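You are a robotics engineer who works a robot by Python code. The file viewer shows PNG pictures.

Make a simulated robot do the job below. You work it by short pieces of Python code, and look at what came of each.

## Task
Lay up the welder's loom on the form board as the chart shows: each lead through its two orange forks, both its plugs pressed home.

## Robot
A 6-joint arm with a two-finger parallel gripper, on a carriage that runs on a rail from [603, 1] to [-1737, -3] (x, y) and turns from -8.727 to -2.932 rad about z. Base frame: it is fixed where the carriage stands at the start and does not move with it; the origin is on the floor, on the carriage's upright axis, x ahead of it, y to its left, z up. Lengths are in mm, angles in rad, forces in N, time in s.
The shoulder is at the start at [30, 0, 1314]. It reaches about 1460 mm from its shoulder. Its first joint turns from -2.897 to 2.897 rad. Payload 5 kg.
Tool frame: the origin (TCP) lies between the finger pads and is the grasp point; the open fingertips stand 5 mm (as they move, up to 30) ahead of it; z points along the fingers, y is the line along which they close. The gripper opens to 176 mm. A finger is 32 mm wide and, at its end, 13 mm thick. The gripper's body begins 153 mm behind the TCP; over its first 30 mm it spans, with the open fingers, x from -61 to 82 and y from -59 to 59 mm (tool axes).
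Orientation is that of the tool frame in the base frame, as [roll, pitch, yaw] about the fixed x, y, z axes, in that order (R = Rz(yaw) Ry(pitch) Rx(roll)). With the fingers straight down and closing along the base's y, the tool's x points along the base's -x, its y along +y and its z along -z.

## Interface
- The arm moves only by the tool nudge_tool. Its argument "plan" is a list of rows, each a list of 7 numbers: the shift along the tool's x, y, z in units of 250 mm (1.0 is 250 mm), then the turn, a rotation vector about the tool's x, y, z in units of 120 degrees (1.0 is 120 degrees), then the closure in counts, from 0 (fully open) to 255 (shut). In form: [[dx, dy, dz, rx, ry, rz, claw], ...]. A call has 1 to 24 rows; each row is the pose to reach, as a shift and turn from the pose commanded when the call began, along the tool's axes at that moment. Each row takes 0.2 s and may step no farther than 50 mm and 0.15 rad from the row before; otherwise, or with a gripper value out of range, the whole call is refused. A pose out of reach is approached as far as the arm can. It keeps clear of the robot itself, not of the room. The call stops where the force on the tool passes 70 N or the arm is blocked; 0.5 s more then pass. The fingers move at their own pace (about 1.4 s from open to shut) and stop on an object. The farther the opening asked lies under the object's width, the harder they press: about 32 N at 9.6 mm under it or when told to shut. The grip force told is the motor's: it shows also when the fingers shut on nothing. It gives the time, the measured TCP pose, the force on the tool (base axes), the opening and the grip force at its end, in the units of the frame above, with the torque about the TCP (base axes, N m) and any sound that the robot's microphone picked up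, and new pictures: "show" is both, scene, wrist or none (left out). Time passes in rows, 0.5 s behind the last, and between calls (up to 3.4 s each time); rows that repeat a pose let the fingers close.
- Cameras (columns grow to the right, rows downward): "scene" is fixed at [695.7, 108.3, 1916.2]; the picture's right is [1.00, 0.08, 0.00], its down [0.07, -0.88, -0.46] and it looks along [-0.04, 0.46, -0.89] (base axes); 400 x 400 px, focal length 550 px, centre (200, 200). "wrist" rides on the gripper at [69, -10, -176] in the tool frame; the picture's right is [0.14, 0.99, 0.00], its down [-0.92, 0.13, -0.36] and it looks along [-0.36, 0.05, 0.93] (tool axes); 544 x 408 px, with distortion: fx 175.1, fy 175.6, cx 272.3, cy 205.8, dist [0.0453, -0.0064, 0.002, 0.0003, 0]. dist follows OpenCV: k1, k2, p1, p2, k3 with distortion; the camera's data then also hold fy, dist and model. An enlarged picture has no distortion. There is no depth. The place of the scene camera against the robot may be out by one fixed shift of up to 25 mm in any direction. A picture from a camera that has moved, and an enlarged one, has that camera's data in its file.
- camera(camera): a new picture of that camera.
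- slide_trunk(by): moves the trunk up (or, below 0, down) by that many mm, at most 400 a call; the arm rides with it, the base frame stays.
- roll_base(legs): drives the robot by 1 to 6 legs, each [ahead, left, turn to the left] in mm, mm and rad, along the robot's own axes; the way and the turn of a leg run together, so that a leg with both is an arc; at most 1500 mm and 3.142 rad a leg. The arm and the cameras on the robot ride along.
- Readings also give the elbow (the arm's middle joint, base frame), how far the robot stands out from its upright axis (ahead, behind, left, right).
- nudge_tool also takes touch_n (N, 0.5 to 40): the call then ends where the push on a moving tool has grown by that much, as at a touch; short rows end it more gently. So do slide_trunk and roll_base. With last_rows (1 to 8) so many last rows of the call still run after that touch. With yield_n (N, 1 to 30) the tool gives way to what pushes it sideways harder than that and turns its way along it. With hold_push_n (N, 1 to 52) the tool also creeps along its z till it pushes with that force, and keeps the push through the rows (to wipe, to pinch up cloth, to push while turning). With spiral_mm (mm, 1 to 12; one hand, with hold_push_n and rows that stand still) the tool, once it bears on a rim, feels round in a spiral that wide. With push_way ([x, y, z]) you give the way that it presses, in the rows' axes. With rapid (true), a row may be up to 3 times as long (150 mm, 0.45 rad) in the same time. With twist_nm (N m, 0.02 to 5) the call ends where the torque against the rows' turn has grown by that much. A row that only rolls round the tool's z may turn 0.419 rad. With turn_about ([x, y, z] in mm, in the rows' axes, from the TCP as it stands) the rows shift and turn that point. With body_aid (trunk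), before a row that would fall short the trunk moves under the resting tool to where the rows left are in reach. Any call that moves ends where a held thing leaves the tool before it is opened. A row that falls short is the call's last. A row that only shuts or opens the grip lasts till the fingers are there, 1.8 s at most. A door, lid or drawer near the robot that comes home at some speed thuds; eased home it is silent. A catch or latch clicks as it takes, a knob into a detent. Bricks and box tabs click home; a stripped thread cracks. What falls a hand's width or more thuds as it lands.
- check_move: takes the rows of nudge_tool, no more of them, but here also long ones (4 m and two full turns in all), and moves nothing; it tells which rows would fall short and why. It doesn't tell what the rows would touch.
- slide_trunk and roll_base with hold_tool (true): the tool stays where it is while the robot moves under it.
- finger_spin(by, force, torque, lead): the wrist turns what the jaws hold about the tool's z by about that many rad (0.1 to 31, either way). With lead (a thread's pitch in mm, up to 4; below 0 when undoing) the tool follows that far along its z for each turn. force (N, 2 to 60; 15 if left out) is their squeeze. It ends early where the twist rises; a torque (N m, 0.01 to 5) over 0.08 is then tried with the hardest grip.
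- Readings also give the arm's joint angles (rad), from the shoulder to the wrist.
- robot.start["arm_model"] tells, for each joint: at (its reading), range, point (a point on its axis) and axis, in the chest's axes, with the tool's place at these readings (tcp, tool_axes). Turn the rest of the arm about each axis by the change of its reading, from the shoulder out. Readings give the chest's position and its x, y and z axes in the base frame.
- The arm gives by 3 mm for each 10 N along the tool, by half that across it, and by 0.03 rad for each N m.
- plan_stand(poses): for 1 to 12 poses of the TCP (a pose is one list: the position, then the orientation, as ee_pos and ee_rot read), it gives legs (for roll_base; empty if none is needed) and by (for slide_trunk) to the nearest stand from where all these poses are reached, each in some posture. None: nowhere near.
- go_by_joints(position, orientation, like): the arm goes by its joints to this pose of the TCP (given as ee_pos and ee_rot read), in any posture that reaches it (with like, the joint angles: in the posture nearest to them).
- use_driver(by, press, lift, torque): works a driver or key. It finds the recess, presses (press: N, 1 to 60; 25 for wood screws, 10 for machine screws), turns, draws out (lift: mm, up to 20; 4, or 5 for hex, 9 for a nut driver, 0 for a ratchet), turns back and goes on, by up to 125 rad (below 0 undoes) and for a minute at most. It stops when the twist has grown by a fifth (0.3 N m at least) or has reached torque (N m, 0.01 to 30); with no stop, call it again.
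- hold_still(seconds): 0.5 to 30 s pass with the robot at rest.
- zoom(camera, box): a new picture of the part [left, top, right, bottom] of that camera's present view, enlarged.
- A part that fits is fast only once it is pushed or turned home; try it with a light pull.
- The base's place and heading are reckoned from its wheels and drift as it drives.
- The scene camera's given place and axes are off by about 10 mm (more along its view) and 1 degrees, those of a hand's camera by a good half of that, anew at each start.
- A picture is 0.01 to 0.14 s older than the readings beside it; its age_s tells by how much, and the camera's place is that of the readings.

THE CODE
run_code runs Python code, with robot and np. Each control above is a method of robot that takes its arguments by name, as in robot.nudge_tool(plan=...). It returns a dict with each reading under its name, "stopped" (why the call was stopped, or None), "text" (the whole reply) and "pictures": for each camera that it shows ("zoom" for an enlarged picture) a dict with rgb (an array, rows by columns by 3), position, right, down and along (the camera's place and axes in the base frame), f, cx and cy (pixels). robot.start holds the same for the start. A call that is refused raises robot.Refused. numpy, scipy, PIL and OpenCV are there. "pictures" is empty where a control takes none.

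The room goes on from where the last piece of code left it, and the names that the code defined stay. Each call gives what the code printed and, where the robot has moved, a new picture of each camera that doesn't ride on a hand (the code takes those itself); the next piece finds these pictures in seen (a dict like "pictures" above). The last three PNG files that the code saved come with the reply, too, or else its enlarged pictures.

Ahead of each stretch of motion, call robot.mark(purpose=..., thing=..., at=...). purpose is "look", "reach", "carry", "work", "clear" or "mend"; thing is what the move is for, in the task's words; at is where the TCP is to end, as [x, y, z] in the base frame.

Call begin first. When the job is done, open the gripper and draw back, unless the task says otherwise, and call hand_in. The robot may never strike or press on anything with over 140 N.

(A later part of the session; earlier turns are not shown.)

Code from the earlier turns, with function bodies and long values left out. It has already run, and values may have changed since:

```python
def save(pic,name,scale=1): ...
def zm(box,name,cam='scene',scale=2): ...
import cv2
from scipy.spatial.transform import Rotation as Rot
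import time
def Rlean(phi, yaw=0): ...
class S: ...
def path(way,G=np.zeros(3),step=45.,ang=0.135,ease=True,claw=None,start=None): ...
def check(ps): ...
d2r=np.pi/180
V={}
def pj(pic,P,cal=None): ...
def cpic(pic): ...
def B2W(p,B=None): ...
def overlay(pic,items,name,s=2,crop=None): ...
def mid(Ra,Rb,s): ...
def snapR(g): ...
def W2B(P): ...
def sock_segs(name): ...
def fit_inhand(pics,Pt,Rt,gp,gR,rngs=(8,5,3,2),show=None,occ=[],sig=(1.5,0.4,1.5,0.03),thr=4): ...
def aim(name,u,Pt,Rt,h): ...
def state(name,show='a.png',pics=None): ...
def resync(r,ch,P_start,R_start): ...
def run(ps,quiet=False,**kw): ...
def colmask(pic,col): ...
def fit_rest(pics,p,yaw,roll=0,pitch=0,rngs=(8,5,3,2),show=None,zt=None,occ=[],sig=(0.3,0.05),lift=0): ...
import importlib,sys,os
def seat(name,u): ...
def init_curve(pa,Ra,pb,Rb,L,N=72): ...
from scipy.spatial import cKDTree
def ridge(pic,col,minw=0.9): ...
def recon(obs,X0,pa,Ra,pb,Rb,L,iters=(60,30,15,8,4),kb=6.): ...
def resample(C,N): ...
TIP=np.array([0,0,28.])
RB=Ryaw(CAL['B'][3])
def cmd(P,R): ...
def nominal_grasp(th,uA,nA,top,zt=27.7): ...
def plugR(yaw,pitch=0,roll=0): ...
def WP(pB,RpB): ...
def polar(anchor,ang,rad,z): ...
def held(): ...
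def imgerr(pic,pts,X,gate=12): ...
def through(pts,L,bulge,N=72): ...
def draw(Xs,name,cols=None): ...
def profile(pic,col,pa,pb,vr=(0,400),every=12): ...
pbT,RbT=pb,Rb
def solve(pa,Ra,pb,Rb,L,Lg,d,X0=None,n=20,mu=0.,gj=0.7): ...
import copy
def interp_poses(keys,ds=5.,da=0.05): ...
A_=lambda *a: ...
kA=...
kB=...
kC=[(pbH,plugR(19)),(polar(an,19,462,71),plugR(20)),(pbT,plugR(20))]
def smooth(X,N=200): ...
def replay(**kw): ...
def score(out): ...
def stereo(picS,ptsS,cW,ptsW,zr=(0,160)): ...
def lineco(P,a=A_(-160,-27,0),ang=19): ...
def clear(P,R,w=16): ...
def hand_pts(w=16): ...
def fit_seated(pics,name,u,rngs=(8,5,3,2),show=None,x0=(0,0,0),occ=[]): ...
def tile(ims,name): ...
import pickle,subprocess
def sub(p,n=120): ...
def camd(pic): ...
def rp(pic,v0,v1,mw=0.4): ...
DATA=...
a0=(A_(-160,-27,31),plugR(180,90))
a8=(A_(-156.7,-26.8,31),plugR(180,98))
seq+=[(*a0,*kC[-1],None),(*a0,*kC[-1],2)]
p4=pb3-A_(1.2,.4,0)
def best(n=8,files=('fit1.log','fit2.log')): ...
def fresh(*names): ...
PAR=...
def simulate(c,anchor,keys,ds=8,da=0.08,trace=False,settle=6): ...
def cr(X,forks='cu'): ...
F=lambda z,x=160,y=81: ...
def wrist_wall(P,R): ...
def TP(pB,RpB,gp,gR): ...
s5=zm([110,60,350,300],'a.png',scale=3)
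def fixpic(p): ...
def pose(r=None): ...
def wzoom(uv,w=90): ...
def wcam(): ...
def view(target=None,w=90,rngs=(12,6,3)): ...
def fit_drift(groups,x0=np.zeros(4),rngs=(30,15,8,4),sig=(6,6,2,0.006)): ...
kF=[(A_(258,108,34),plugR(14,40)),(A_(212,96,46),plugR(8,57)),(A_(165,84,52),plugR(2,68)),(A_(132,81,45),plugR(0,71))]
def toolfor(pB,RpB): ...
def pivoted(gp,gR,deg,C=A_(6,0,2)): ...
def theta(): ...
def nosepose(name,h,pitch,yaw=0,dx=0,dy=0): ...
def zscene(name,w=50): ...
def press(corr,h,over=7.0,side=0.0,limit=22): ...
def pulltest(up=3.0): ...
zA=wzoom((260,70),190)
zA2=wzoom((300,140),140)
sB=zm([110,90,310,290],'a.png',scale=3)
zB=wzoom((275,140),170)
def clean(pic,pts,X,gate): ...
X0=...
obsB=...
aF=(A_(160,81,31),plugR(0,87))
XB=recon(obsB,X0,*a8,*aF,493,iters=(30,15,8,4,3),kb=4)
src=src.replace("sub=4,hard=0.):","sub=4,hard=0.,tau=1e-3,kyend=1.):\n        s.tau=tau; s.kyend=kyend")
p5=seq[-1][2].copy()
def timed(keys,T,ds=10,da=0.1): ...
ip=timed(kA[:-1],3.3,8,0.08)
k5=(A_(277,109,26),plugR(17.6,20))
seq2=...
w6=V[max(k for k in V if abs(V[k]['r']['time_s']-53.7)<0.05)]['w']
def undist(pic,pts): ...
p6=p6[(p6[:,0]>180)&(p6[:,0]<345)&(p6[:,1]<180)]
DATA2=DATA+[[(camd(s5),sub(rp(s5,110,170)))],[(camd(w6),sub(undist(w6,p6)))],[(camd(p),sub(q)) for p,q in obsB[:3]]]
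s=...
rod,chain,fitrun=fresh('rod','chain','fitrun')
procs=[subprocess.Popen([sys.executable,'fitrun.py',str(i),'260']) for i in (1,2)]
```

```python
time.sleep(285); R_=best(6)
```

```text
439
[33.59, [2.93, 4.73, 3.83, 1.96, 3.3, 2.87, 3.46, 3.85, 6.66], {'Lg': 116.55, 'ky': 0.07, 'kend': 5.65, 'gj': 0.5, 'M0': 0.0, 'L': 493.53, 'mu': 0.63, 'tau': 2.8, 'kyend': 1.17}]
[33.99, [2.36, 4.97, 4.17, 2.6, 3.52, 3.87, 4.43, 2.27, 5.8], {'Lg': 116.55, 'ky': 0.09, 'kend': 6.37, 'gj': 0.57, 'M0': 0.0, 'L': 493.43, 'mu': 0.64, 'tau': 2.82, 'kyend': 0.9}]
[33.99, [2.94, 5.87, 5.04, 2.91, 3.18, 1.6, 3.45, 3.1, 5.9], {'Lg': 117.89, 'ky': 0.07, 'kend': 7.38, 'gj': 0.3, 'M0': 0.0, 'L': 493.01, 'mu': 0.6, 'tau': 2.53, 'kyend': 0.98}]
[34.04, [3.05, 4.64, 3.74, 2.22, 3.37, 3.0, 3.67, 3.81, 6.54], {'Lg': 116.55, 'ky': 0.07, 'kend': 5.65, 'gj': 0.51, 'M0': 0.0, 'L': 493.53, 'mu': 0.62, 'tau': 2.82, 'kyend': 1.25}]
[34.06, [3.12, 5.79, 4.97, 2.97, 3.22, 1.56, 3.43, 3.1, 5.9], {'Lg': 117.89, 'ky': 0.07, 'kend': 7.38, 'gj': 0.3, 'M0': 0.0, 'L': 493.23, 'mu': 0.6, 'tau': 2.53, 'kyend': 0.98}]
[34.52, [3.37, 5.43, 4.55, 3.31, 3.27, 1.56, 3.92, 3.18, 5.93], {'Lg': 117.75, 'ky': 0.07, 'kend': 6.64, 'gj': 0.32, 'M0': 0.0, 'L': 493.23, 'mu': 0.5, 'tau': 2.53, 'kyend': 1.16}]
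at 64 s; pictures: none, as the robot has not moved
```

```python
[p.kill() for p in procs]
PAR=[R_[0][2],R_[2][2],dict(R_[1][2],tau=6,ky=0.12,mu=0.45)]
def from_curve(X,pa,Ra,pb,Rb,L,par,relax=1.0,boxes=[],cables=[]):
    "chain laid along a measured curve, with the set it would have after resting there"
    kw={k:v for k,v in par.items() if k!='L'}; c=chain.Chain(L,sub=3,**kw); c.boxes=list(boxes); c.cables=list(cables)
    Y=resample(X,c.n+1); t=np.diff(Y,axis=0); t/=np.linalg.norm(t,axis=1)[:,None]; t=np.vstack([t,Rb[:,0]]); r=Ra@chain.FLIP; th=[]
    for d in t:
        l=r.T@d; ax=np.cross([1,0,0],l); a=np.arctan2(np.linalg.norm(ax),l[0]); v=ax/(np.linalg.norm(ax)+1e-12)*a; th.append(v); r=r@Rot.from_rotvec(v).as_matrix()
    tw=Rot.from_matrix(r.T@Rb).as_rotvec()[0]; th=np.array(th)
    for i in range(len(th)): th[i]=Rot.from_euler('x',-tw*(i+.5)/len(th)).apply(th[i]); th[i,0]=tw/len(th)
    c.th=th; c.rest=th*[0,1,1]*0.5; c.pa,c.Ra=pa,Ra
    P=resample(X,c.n*3+1)[1:]; c.pins=[(i,P[i],np.eye(3)*0.01) for i in range(2,len(P)-1,3)]
    for k in range(8): c.step(pa,Ra,pb,Rb,iters=15,dt=4*relax)
    c.pins=[]
    for k in range(3): c.step(pa,Ra,pb,Rb,iters=15,dt=0.3)
    return c
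def pinch_sim(c,A,B_,keys,settle=15,trace=None):
    "keys: (tip point, tool rotation in board frame, seconds); the first is where the pads close"
    c=copy.deepcopy(c); T0,R0_,_=keys[0]; loc=(c.Pprev-T0)@R0_; idx=[i for i in range(len(loc)) if abs(loc[i,0])<15 and abs(loc[i,1])<14 and -25<loc[i,2]<1]
    idx=[idx[0],idx[-1]]; L0=loc[idx].copy(); L1=L0.copy(); L1[:,1]=0
    def stp(T,R,Lc,dt): c.pins=[(i,T+R@l,np.eye(3)) for i,l in zip(idx,Lc)]; c.step(*A,*B_,iters=15,dt=dt)
    for s in(.5,1): stp(T0,R0_,L0+(L1-L0)*s,0.3)
    for (Ta,Ra_,_),(Tb,Rb_,dur) in zip(keys[:-1],keys[1:]):
        ip=interp_poses([(Ta,Ra_),(Tb,Rb_)],4,0.08); ip=ip if len(ip)>1 or dur<1 else ip*3
        for T,R in ip: stp(T,R,L1,dur/len(ip))
        if trace is not None: trace.append(c.X.copy())
    c.pins=[]
    for dt in [0.1]*5+[1]*3+[4]*3: c.step(*A,*B_,iters=20,dt=dt)
    return c
def RT(lean,yaw): return Rlean(-lean*d2r,yaw*d2r)
def at_x(X,x):
    C=resample(X,500); i=np.argmin(abs(C[:,0]-x)+1e3*(np.arange(500)>330)); t=C[i+12]-C[i-12]; return C[i],np.degrees(np.arctan2(-t[2],np.hypot(t[0],t[1]))),np.degrees(np.arctan2(t[1],t[0]))
BASE=[from_curve(XB,*a8,*aF,493,p) for p in PAR]; print([cr(c.X) for c in BASE])
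Xs=[]
for gx,end,hold in [(-42,(-46,1,0),2),(-30,(-46,1,0),2),(-18,(-46,1,0),2),(-18,(-46,1,0),5),(-30,(-46,5,-10),3),(-18,(-46,3,10),3),(-5,(-46,2,10),3)]:
    p,sl,hd=at_x(XB,gx); R0_=RT(sl,hd); T0=p+4*R0_[:,2]; T0[2]=max(T0[2],0.5+16*np.sin(abs(sl)*d2r))
    lift=A_(T0[0]-3,T0[1],36); over=A_(min(T0[0]-8,-38),3,36)
    keys=[(T0,R0_,0),(lift,RT(sl,hd*.6),.6),(over,RT(sl,8),.6),(A_(end[0],end[1],1),RT(0,end[2]),1.),(A_(end[0],end[1],1),RT(0,end[2]),hold)]
    tr=[]; out=[pinch_sim(c,a8,aF,keys,trace=tr) for c in BASE]; print(gx,round(sl),round(hd),end,hold,'over',cr(tr[1]),'->',[list(cr(c.X).values()) for c in out]); Xs.append(smooth(out[0].X))
draw(Xs,'a.png')
```

```text
[{'c': [(-20.7, 30.7)], 'u': [(-2.7, 26.0)]}, {'c': [(-20.8, 30.6)], 'u': [(-2.6, 24.7)]}, {'c': [(-21.0, 30.7)], 'u': [(-1.1, 28.6)]}]
-42 27 14 (-46, 1, 0) 2 over {'c': [(-0.1, 48.0)], 'u': [(3.7, 27.4)]} -> [[[(-7.1, 21.4)], [(0.9, 19.3)]], [[(-7.0, 20.2)], [(-0.1, 16.6)]], [[(-7.2, 25.1)], [(3.1, 24.7)]]]
-30 26 21 (-46, 1, 0) 2 over {'c': [(-0.7, 54.3)], 'u': [(5.7, 38.1)]} -> [[[(-7.8, 19.0)], [(-1.2, 21.6)]], [[(-7.5, 18.3)], [(-0.8, 20.1)]], [[(-7.4, 23.4)], [(5.5, 31.0)]]]
-18 19 27 (-46, 1, 0) 2 over {'c': [(-0.6, 57.6)], 'u': [(7.0, 51.9)]} -> [[[(-4.2, 26.0)], [(3.2, 33.0)]], [[(-3.1, 25.8)], [(2.2, 31.5)]], [[(-7.7, 29.5)], [(3.6, 31.1)]]]
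-18 19 27 (-46, 1, 0) 5 over {'c': [(-0.6, 57.6)], 'u': [(7.0, 51.9)]} -> [[[(-0.1, 16.3)], [(6.2, 36.9)]], [[(0.9, 16.2)], [(6.2, 35.9)]], [[(-7.3, 25.7)], [(5.5, 35.1)]]]
-30 26 21 (-46, 5, -10) 3 over {'c': [(-0.7, 54.3)], 'u': [(5.7, 38.1)]} -> [[[(2.1, 13.6)], [(0.8, 24.7)]], [[(2.7, 13.2)], [(0.6, 23.3)]], [[(-3.7, 21.2)], [(5.2, 31.9)]]]
-18 19 27 (-46, 3, 10) 3 over {'c': [(-0.6, 57.6)], 'u': [(7.0, 51.9)]} -> [[[(-7.3, 23.2)], [(13.3, 44.3)]], [[(-7.1, 23.2)], [(15.2, 46.0)]], [[(-8.0, 27.0)], [(10.3, 41.8)]]]
-5 7 32 (-46, 2, 10) 3 over {'c': [(3.1, 51.6)], 'u': [(3.4, 70.0)]} -> [[[(0.7, 20.4)], [(9.7, 42.2)]], [[(2.6, 18.7)], [(8.4, 40.6)]], [[(-7.3, 32.8)], [(4.8, 34.3)]]]
at 64 s; pictures: a.png
```

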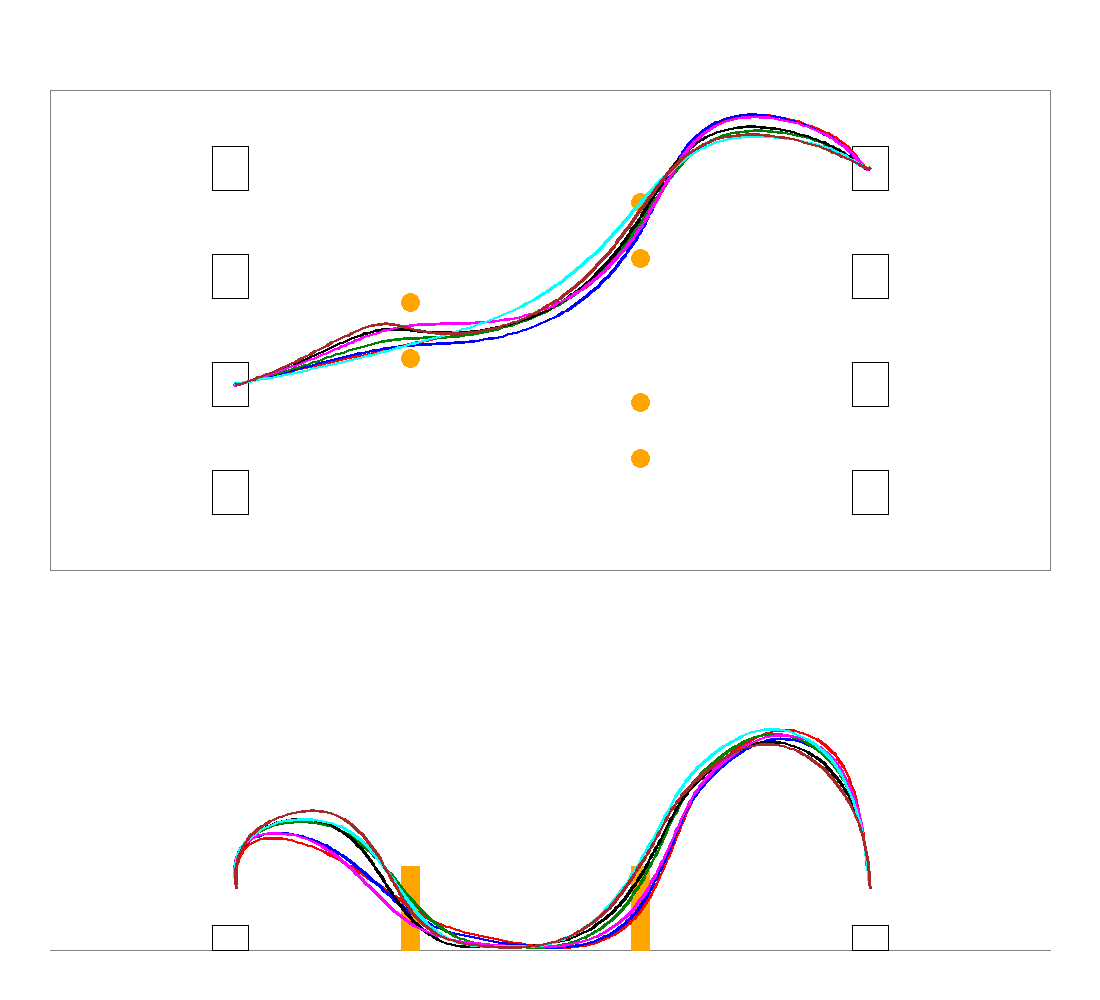

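```python
Xs=[]
for gx,end,hold in [(-42,(-46,4,-10,0),4),(-44,(-45,2,-15,0),4),(-44,(-45,2,0,0),4),(-44,(-42,2,-10,0),4),(-40,(-45,2,-20,0),4),(-44,(-45,2,-10,8),4)]:
    p,sl,hd=at_x(XB,gx); R0_=RT(sl,hd); T0=p+4*R0_[:,2]; T0[2]=max(T0[2],0.5+16*np.sin(abs(sl)*d2r))
    lift=A_(T0[0]-1,T0[1],35); over=A_(-45,3,35); E=A_(end[0],end[1],1+16*np.sin(end[3]*d2r))
    keys=[(T0,R0_,0),(lift,RT(sl,hd*.6),.6),(over,RT(sl,8),.6),(E,RT(end[3],end[2]),1.),(E,RT(end[3],end[2]),hold)]
    tr=[]; out=[pinch_sim(c,a8,aF,keys,trace=tr) for c in BASE]; print(gx,round(sl),round(hd),end,hold,'lift',cr(tr[0]),'over',cr(tr[1]),'->',[list(cr(c.X).values()) for c in out]); Xs.append(smooth(out[0].X))
draw(Xs,'a.png')
```

```text
-42 27 14 (-46, 4, -10, 0) 4 lift {'c': [(-19.0, 49.9)], 'u': [(-2.0, 26.7)]} over {'c': [(-1.9, 48.4)], 'u': [(3.8, 21.8)]} -> [[[(-3.4, 15.9)], [(-0.3, 15.6)]], [[(-3.7, 14.3)], [(-1.1, 12.8)]], [[(-7.0, 22.2)], [(2.6, 23.9)]]]
-44 28 14 (-45, 2, -15, 0) 4 lift {'c': [(-19.1, 49.1)], 'u': [(-2.0, 26.1)]} over {'c': [(-2.1, 47.4)], 'u': [(2.9, 19.9)]} -> [[[(-5.1, 17.2)], [(-2.6, 14.0)]], [[(-5.6, 16.2)], [(-2.4, 11.6)]], [[(-7.3, 23.4)], [(-1.1, 21.5)]]]
-44 28 14 (-45, 2, 0, 0) 4 lift {'c': [(-19.1, 49.1)], 'u': [(-2.0, 26.1)]} over {'c': [(-2.1, 47.4)], 'u': [(2.9, 19.9)]} -> [[[(-6.9, 18.6)], [(0.5, 15.9)]], [[(-7.1, 17.9)], [(1.2, 13.6)]], [[(-7.4, 23.5)], [(3.0, 23.3)]]]
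-44 28 14 (-42, 2, -10, 0) 4 lift {'c': [(-19.1, 49.1)], 'u': [(-2.0, 26.1)]} over {'c': [(-2.1, 47.4)], 'u': [(2.9, 19.9)]} -> [[[(-6.5, 18.9)], [(-2.5, 13.3)]], [[(-6.9, 18.2)], [(-1.9, 10.9)]], [[(-8.0, 24.4)], [(1.5, 21.4)]]]
-40 27 15 (-45, 2, -20, 0) 4 lift {'c': [(-19.1, 50.6)], 'u': [(-2.0, 27.8)]} over {'c': [(-1.5, 49.1)], 'u': [(2.7, 23.6)]} -> [[[(-2.7, 13.6)], [(-3.1, 17.4)]], [[(-3.5, 12.8)], [(-2.6, 14.6)]], [[(-6.8, 21.9)], [(-1.8, 23.0)]]]
-44 28 14 (-45, 2, -10, 8) 4 lift {'c': [(-19.1, 49.1)], 'u': [(-2.0, 26.1)]} over {'c': [(-2.1, 47.4)], 'u': [(2.9, 19.9)]} -> [[[(-6.4, 20.6)], [(-2.0, 15.3)]], [[(-6.6, 19.8)], [(-1.1, 12.9)]], [[(-7.3, 25.1)], [(1.0, 22.4)]]]
at 64 s; pictures: a.png
```

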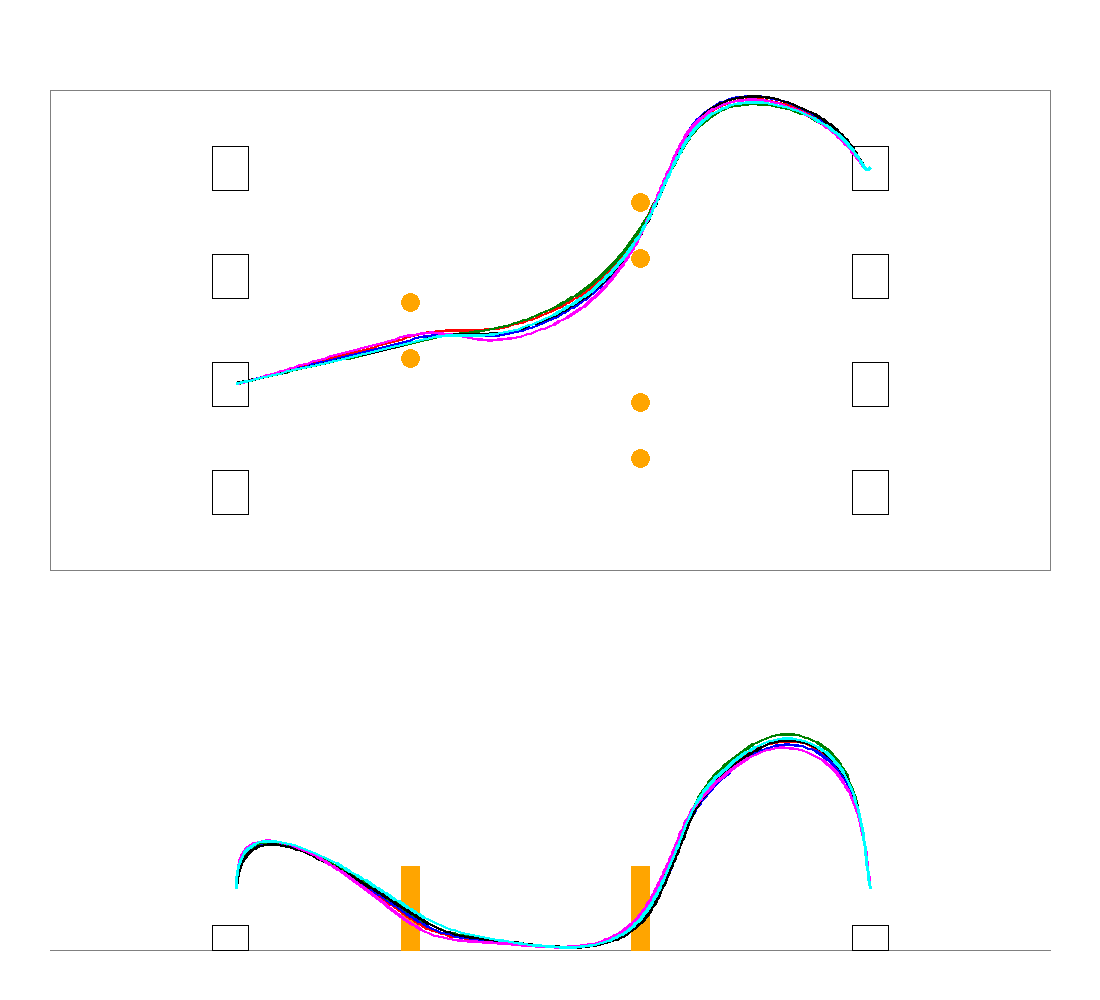

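```python
def finger_pts(w):
    p=[]
    for s in(-1,1):
        for x in np.linspace(-1,1,7):
            for z in np.arange(28,-10,-4):
                for y in (0,4,9,13): p.append((x*(16 if y<5 else 14.5),s*(w/2+y),z-(1.5 if y>10 and z>26 else 0)))
            for zc_,yc in((-18,17),(-68,18)):
                for a in np.arange(0,6.28,0.5): p.append((x*20,s*(w/2+yc+10.5*np.cos(a)),zc_+10.5*np.sin(a)))
            for z in np.arange(-12,-60,-6): p.append((x*16,s*(w/2+1),z))
    return np.array(p)
def fclear(P,R,w,cables=()):
    Hb=W2B(finger_pts(w)@R.T+P); o=dict(posts=round(rod.cap_sdf(Hb,rod.PA,chain.PB,4.7)[0].min(),1),board=round(rod.box_sdf(Hb,A_(0,0,-50),np.eye(3),A_(250,120,50))[0].min(),1))
    Ha=np.vstack([Hb,W2B(hand_pts(w)@R.T+P)])
    for i,C in enumerate(cables): o['cab%d'%i]=round(rod.cap_sdf(Ha,C[:-1],C[1:],2)[0].min(),1)
    return o
S.off=(A_(1.2,1.6,1.6),Rot.from_rotvec([0.002,-0.007,-0.001]).as_matrix())
def tip_pose(T,R): Rw=RB@R; return B2W(T)-Rw@TIP,Rw
p,sl,hd=at_x(XB,-38); Rq=RT(sl,hd); T0=p+4.5*Rq[:,2]; print(p,sl,hd,T0)
TK=[(T0-30*Rq[:,2],Rq,20),(T0,Rq,20),(T0,Rq,4),(A_(T0[0]-1,T0[1],37),RT(sl,hd*.6),4),(A_(-42,3,37),RT(sl,5),4),(A_(-41,3,18),RT(14,-4),4),(A_(-41,3,1.5),RT(2,-10),4),(A_(-41,3,1.5),RT(2,-10),14)]
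for T,R,w in TK: print(T,fclear(*tip_pose(T,R),w,[XB[24:]]))
out=[pinch_sim(c,a8,aF,[(T0,Rq,0),(*TK[3][:2],.6),(*TK[4][:2],.6),(*TK[5][:2],.5),(*TK[6][:2],.5),(*TK[6][:2],4)]) for c in BASE]; print([cr(c.X) for c in out])
```

```text
[-37.66 -14.64  16.28] 26.932327057430875 16.627149002772086 [-39.62 -15.22  12.27]
[-26.6  -11.34  39.02] {'posts': np.float64(22.9), 'board': np.float64(31.8), 'cab0': np.float64(58.5)}
[-39.62 -15.22  12.27] {'posts': np.float64(9.8), 'board': np.float64(5.0), 'cab0': np.float64(48.6)}
[-39.62 -15.22  12.27] {'posts': np.float64(10.3), 'board': np.float64(5.0), 'cab0': np.float64(48.6)}
[-40.62 -15.22  37.  ] {'posts': np.float64(11.3), 'board': np.float64(29.8), 'cab0': np.float64(66.4)}
[-42.   3.  37.] {'posts': np.float64(10.8), 'board': np.float64(29.8), 'cab0': np.float64(62.1)}
[-41.   3.  18.] {'posts': np.float64(9.8), 'board': np.float64(14.1), 'cab0': np.float64(56.2)}
[-41.    3.    1.5] {'posts': np.float64(2.5), 'board': np.float64(0.9), 'cab0': np.float64(55.1)}
[-41.    3.    1.5] {'posts': np.float64(2.6), 'board': np.float64(0.9), 'cab0': np.float64(53.3)}
[{'c': [(-4.2, 18.3)], 'u': [(-1.1, 15.7)]}, {'c': [(-4.3, 17.3)], 'u': [(-0.6, 13.2)]}, {'c': [(-7.0, 23.4)], 'u': [(-2.0, 21.9)]}]
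at 64 s; pictures: none, as the robot has not moved
```

```python
T0=p+5.2*Rq[:,2]
def tipway(keys): 
    out=[]
    for T,R in keys: P,Rw=cmd(*tip_pose(T,R)); out.append((P+Rw@TIP,Rw))
    return out
ps=path(tipway([(T0-35*Rq[:,2],Rq),(T0,Rq)]),G=TIP,step=26,claw=227); print(len(ps),check(ps))
robot.mark(purpose='reach',thing='red lead beside the centre fork',at=[float(x) for x in ps[-1][0]])
r=run(ps+[(ps[-1][0],ps[-1][1],255)]*2)
wp,zc,zs=view(); save(zc,'a.png',2); save(wp,'w.png',2)
```

```text
6 every row is in reach
t 66.7 pos [634.9, 751.6, 869.2] rot [3.138, -0.481, -2.847] F [0.0, -0.5, 0.0] M [0.0, 0.01, 0.03] w 3.4 gf 31.7 q [-1.011, 0.934, 0.0, 1.319, 0.321, 1.278, 0.555] | stopped: None
    {'mean force': [-0.06, -0.42, 0.02], "joints allow a turn about the tool's z of": [2.443, -3.491]}
   off cmd [2.22 1.31 0.78] [0.11 0.25 0.02]
view: n 314 med 0.51 inl 0.83 dv [ 0.24  0.98 -2.24 -0.36  0.48  1.95]
true-cmd [2.84 1.07 2.44] [ 1.65  2.16 -0.82] true-read [ 0.63 -0.24  1.66]
at 67 s; pictures: scene, a.png, w.png
```

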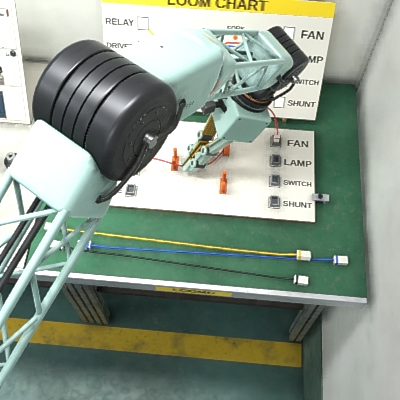

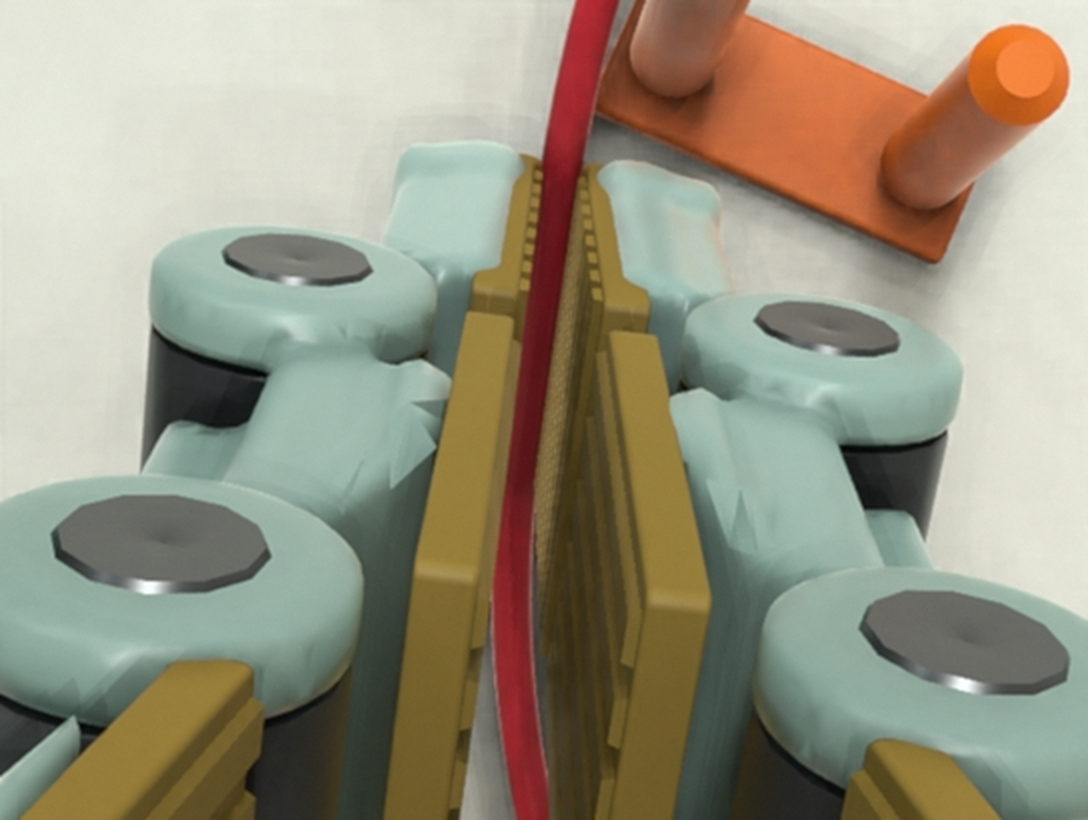

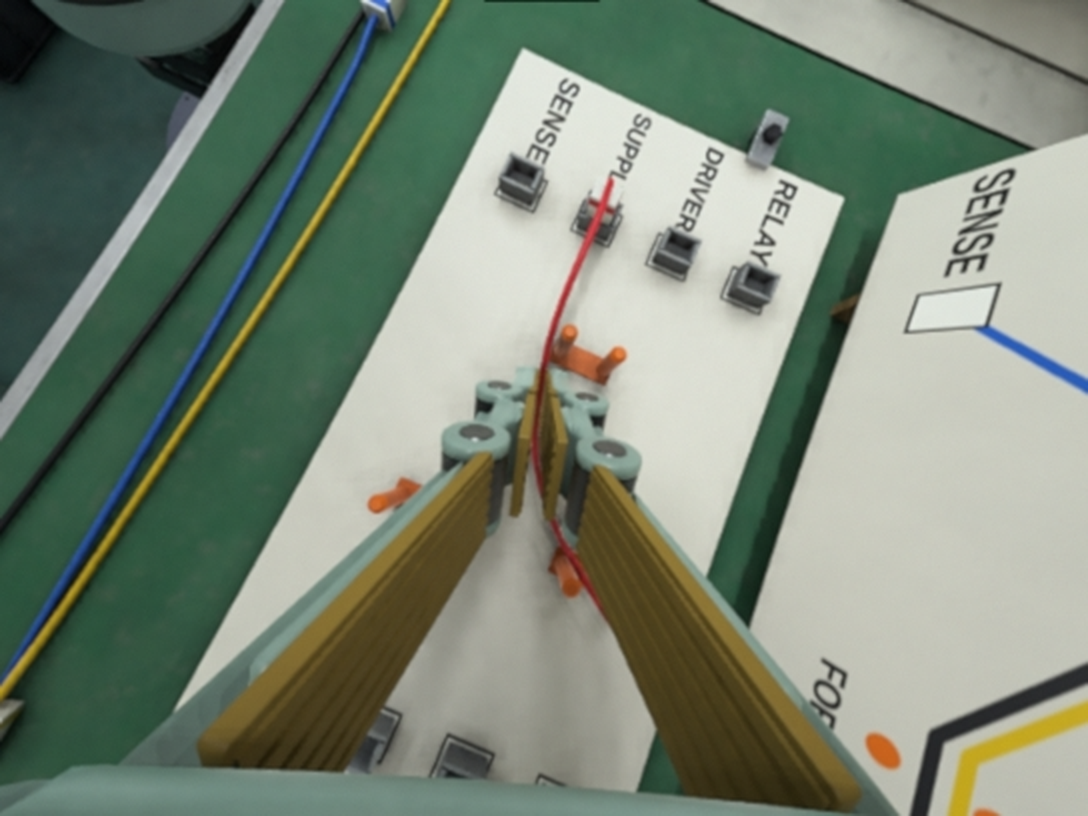

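```python
S.off=(A_(2.2,1.3,2.1),Rot.from_rotvec([0.002,-0.003,-0.001]).as_matrix())
ps=path(tipway([(A_(T0[0]-1,T0[1]-1,34),RT(sl,hd*.7)),(A_(-42,-6,39),RT(sl,8)),(A_(-42,3,34),RT(sl-2,4)),(A_(-41,3,18),RT(14,-4)),(A_(-41,3,1.8),RT(2,-10))]),G=TIP,step=9,ang=0.07); print(len(ps),check(ps))
robot.mark(purpose='work',thing='tuck the red lead into the centre fork',at=[float(x) for x in ps[-1][0]])
r=run(ps,touch_n=6)
wp,zc,zs=view(); save(wp,'w.png',2); sB=zm([110,90,310,290],'a.png',scale=3); save(wzoom((275,150),150),'b.png',2)
```

```text
13 every row is in reach
t 70.3 pos [621.5, 765.9, 861.8] rot [3.139, -0.037, 2.976] F [-1.0, 0.4, 0.0] M [-0.01, -0.04, 0.03] w 3.4 gf 31.5 q [-1.14, 0.778, 0.0, 1.611, 0.056, 0.763, 1.258] | stopped: None
    {"joints allow a turn about the tool's z of": [1.745, -4.189]}
   off cmd [2.1  0.8  0.71] [ 0.28 -0.08  0.37]
view: n 280 med 0.21 inl 0.81 dv [ 0.09 -0.58  0.15 -0.16 -0.11  0.05]
true-cmd [0.26 0.66 2.18] [6.08 0.09 5.29] true-read [-1.84 -0.14  1.47]
at 70 s; pictures: scene, w.png, a.png, b.png
```

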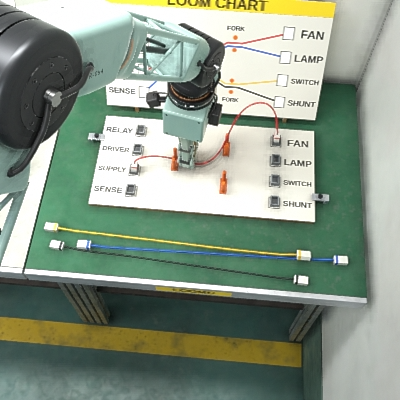

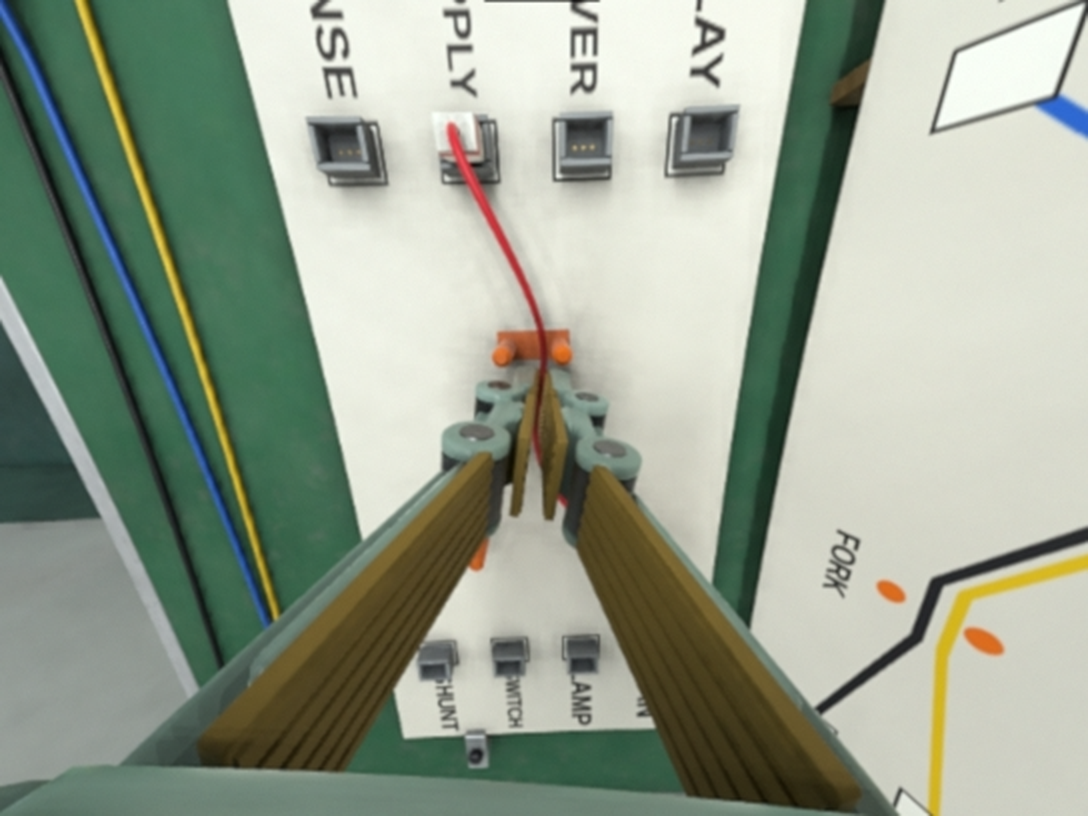

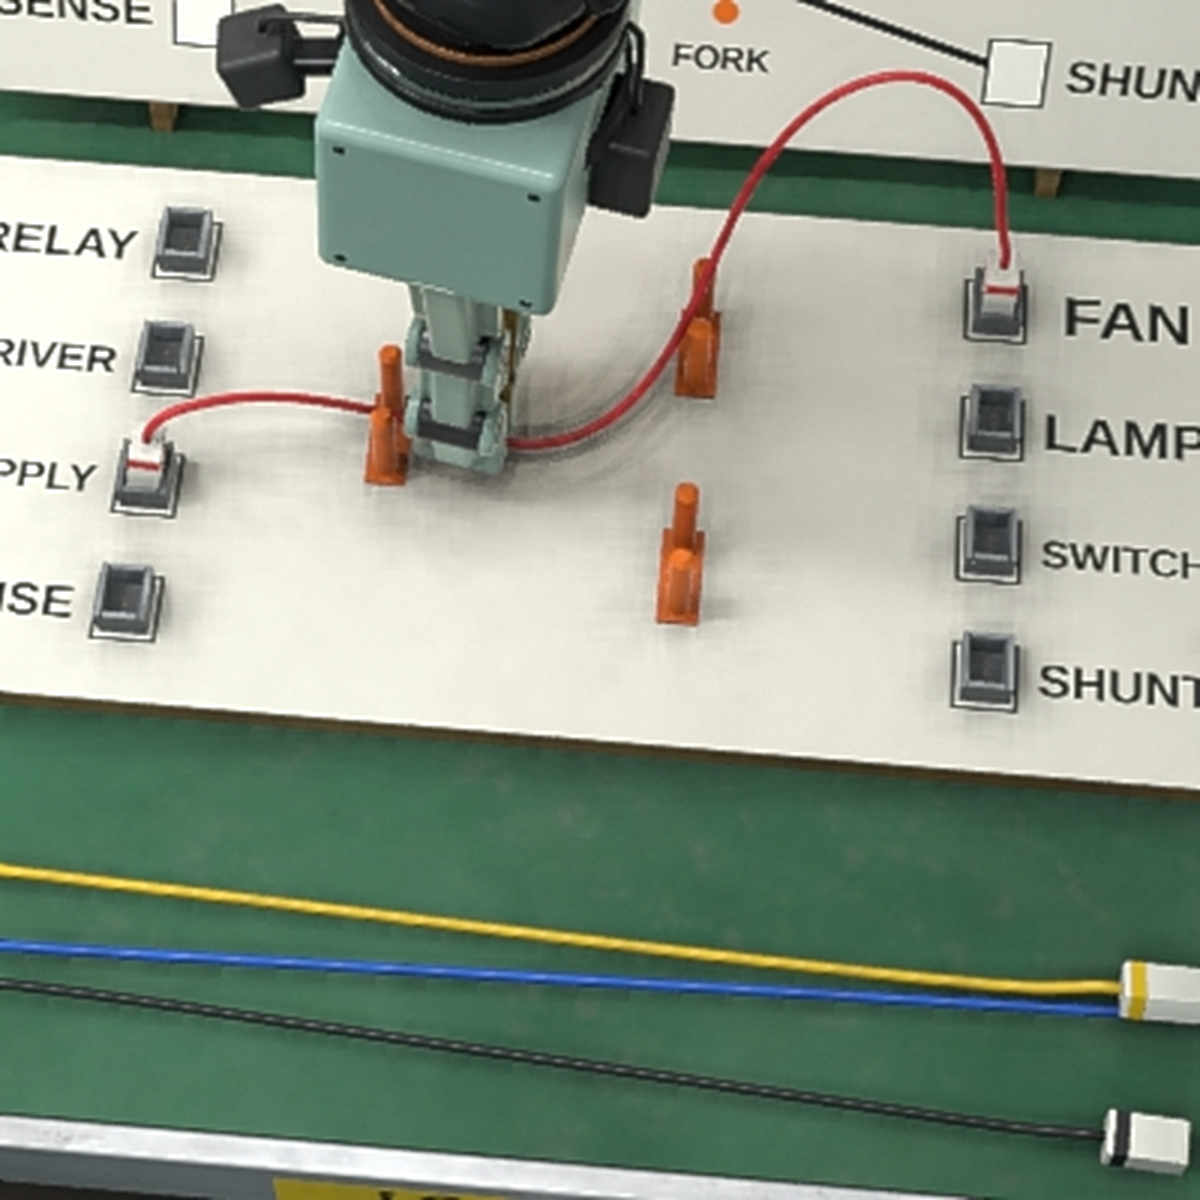

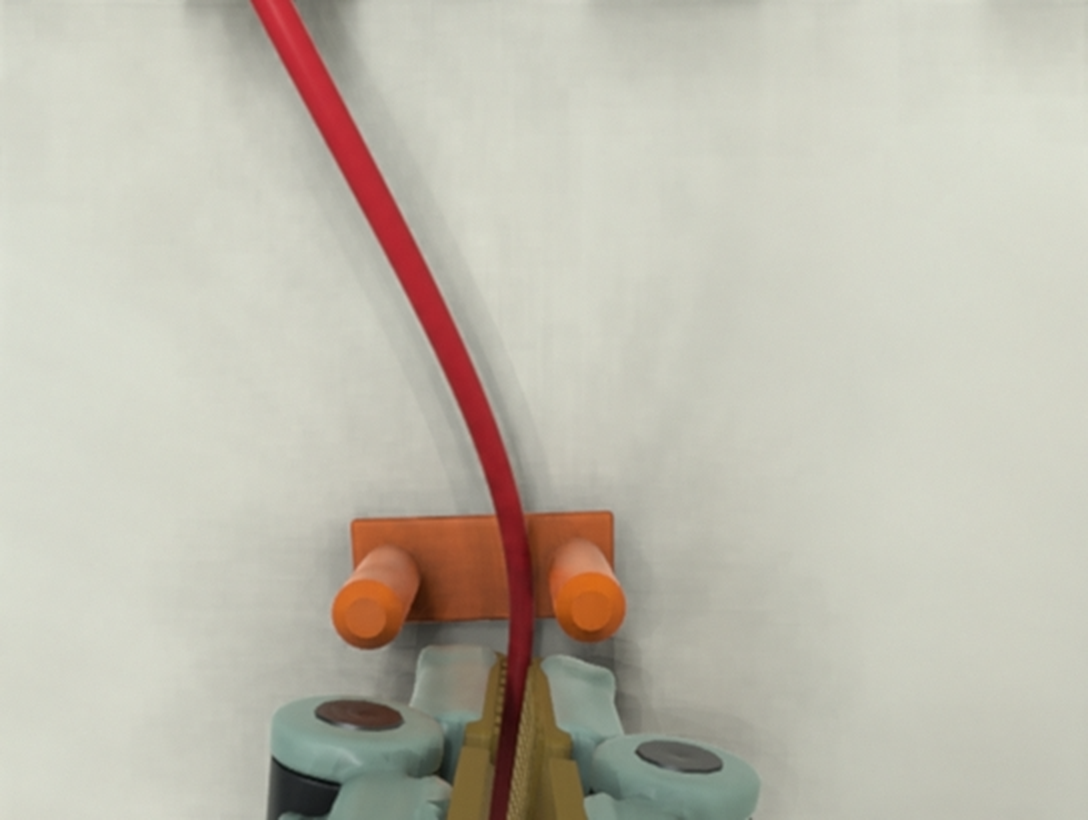

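```python
zC=wzoom((270,130),190); zC2=wzoom((275,250),90); su=zm([195,100,262,167],'b.png',scale=3)
X0=XB.copy(); X0[:,1]+=22*np.exp(-((np.arange(51)-12)/7.)**2)
obsC=[(sB,clean(sB,ridge(sB,'red',0.5),X0,40)),(zC,ridge(zC,'red',1.2))]
XC=recon(obsC,X0,*a8,*aF,493,iters=(30,15,8,4,3),kb=4); print(XC[::2].round().tolist(),cr(XC))
save(zC2,'a.png',2)
```

```text
[[-157.0, -27.0, 31.0], [-148.0, -23.0, 46.0], [-130.0, -15.0, 45.0], [-114.0, -7.0, 37.0], [-99.0, -1.0, 27.0], [-82.0, 4.0, 16.0], [-64.0, 6.0, 8.0], [-45.0, 3.0, 4.0], [-26.0, 1.0, 4.0], [-7.0, 1.0, 8.0], [10.0, 4.0, 18.0], [23.0, 11.0, 30.0], [33.0, 20.0, 44.0], [41.0, 31.0, 59.0], [47.0, 42.0, 74.0], [54.0, 54.0, 89.0], [62.0, 66.0, 102.0], [73.0, 78.0, 114.0], [88.0, 88.0, 121.0], [106.0, 96.0, 122.0], [124.0, 99.0, 116.0], [139.0, 98.0, 104.0], [148.0, 93.0, 87.0], [153.0, 87.0, 69.0], [156.0, 82.0, 50.0], [160.0, 81.0, 31.0]] {'c': [(5.7, 10.6)], 'u': [(-12.5, 68.4)]}
at 70 s; pictures: b.png, a.png
```

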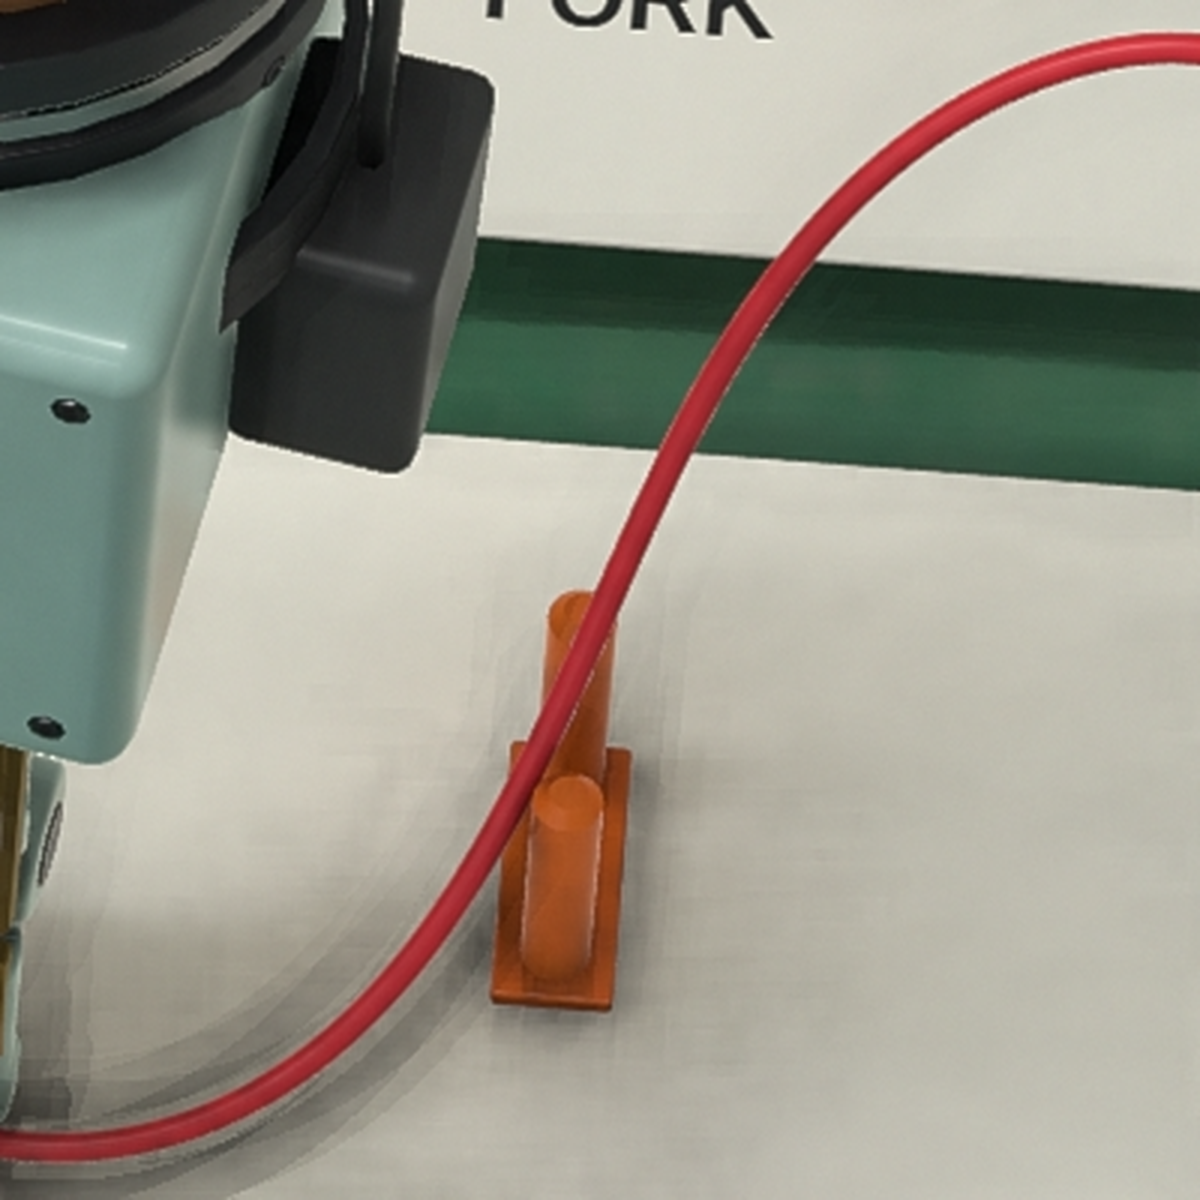

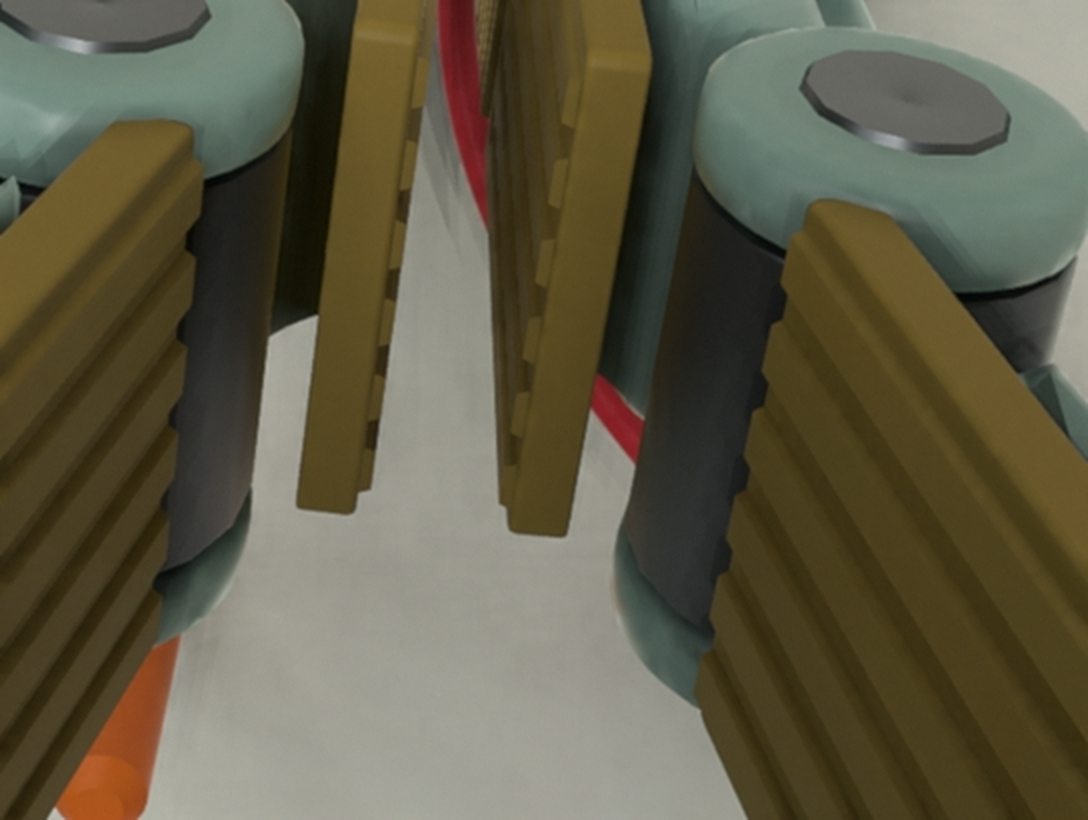

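```python
pw=ridge(zC2,'red',2); pS=ridge(sB,'red',0.5); pS=pS[(pS[:,0]>165)&(pS[:,0]<245)]; pS=pS[np.argsort(pS[:,0])][::2]
print(stereo(sB,pS,cpic(zC2),pw,(0,90)).round(1))
obsC=[(sB,clean(sB,ridge(sB,'red',0.5),X0,40)),(zC,ridge(zC,'red',1.2)),(zC2,pw)]
XC=recon(obsC,XC,*a8,*aF,493,iters=(15,8,4,3),kb=4); print(XC[::2].round().tolist(),cr(XC))
```

```text
[[-21.   -0.6   7.5]
 [-19.9  -0.6   5.5]
 [-18.7  -0.7   8. ]
 [-17.6  -0.7   6. ]
 [-16.5  -0.5   8. ]
 [-15.3  -0.1   5.5]
 [-14.2  -0.2   8. ]
 [-13.   -0.4   8.5]
 [ -8.5  -0.    8.5]
 [ -6.2   0.5   8. ]
 [ -2.8   0.9  10. ]
 [ 17.8  12.9  17.5]
 [ 18.8  13.7  18.5]
 [ 20.   14.1  18. ]
 [ 21.   15.   19. ]]
[[-157.0, -27.0, 31.0], [-148.0, -23.0, 46.0], [-130.0, -15.0, 45.0], [-114.0, -7.0, 37.0], [-99.0, -1.0, 27.0], [-83.0, 4.0, 16.0], [-64.0, 6.0, 9.0], [-45.0, 3.0, 6.0], [-26.0, -1.0, 6.0], [-7.0, 0.0, 9.0], [11.0, 7.0, 14.0], [25.0, 18.0, 23.0], [34.0, 29.0, 36.0], [42.0, 40.0, 51.0], [48.0, 50.0, 66.0], [54.0, 61.0, 81.0], [62.0, 71.0, 97.0], [73.0, 80.0, 110.0], [88.0, 89.0, 119.0], [106.0, 96.0, 122.0], [124.0, 99.0, 117.0], [139.0, 97.0, 104.0], [148.0, 92.0, 88.0], [153.0, 87.0, 69.0], [156.0, 82.0, 50.0], [160.0, 81.0, 31.0]] {'c': [(5.7, 10.8)], 'u': [(-5.4, 57.5)]}
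at 70 s; pictures: none, as the robot has not moved
```

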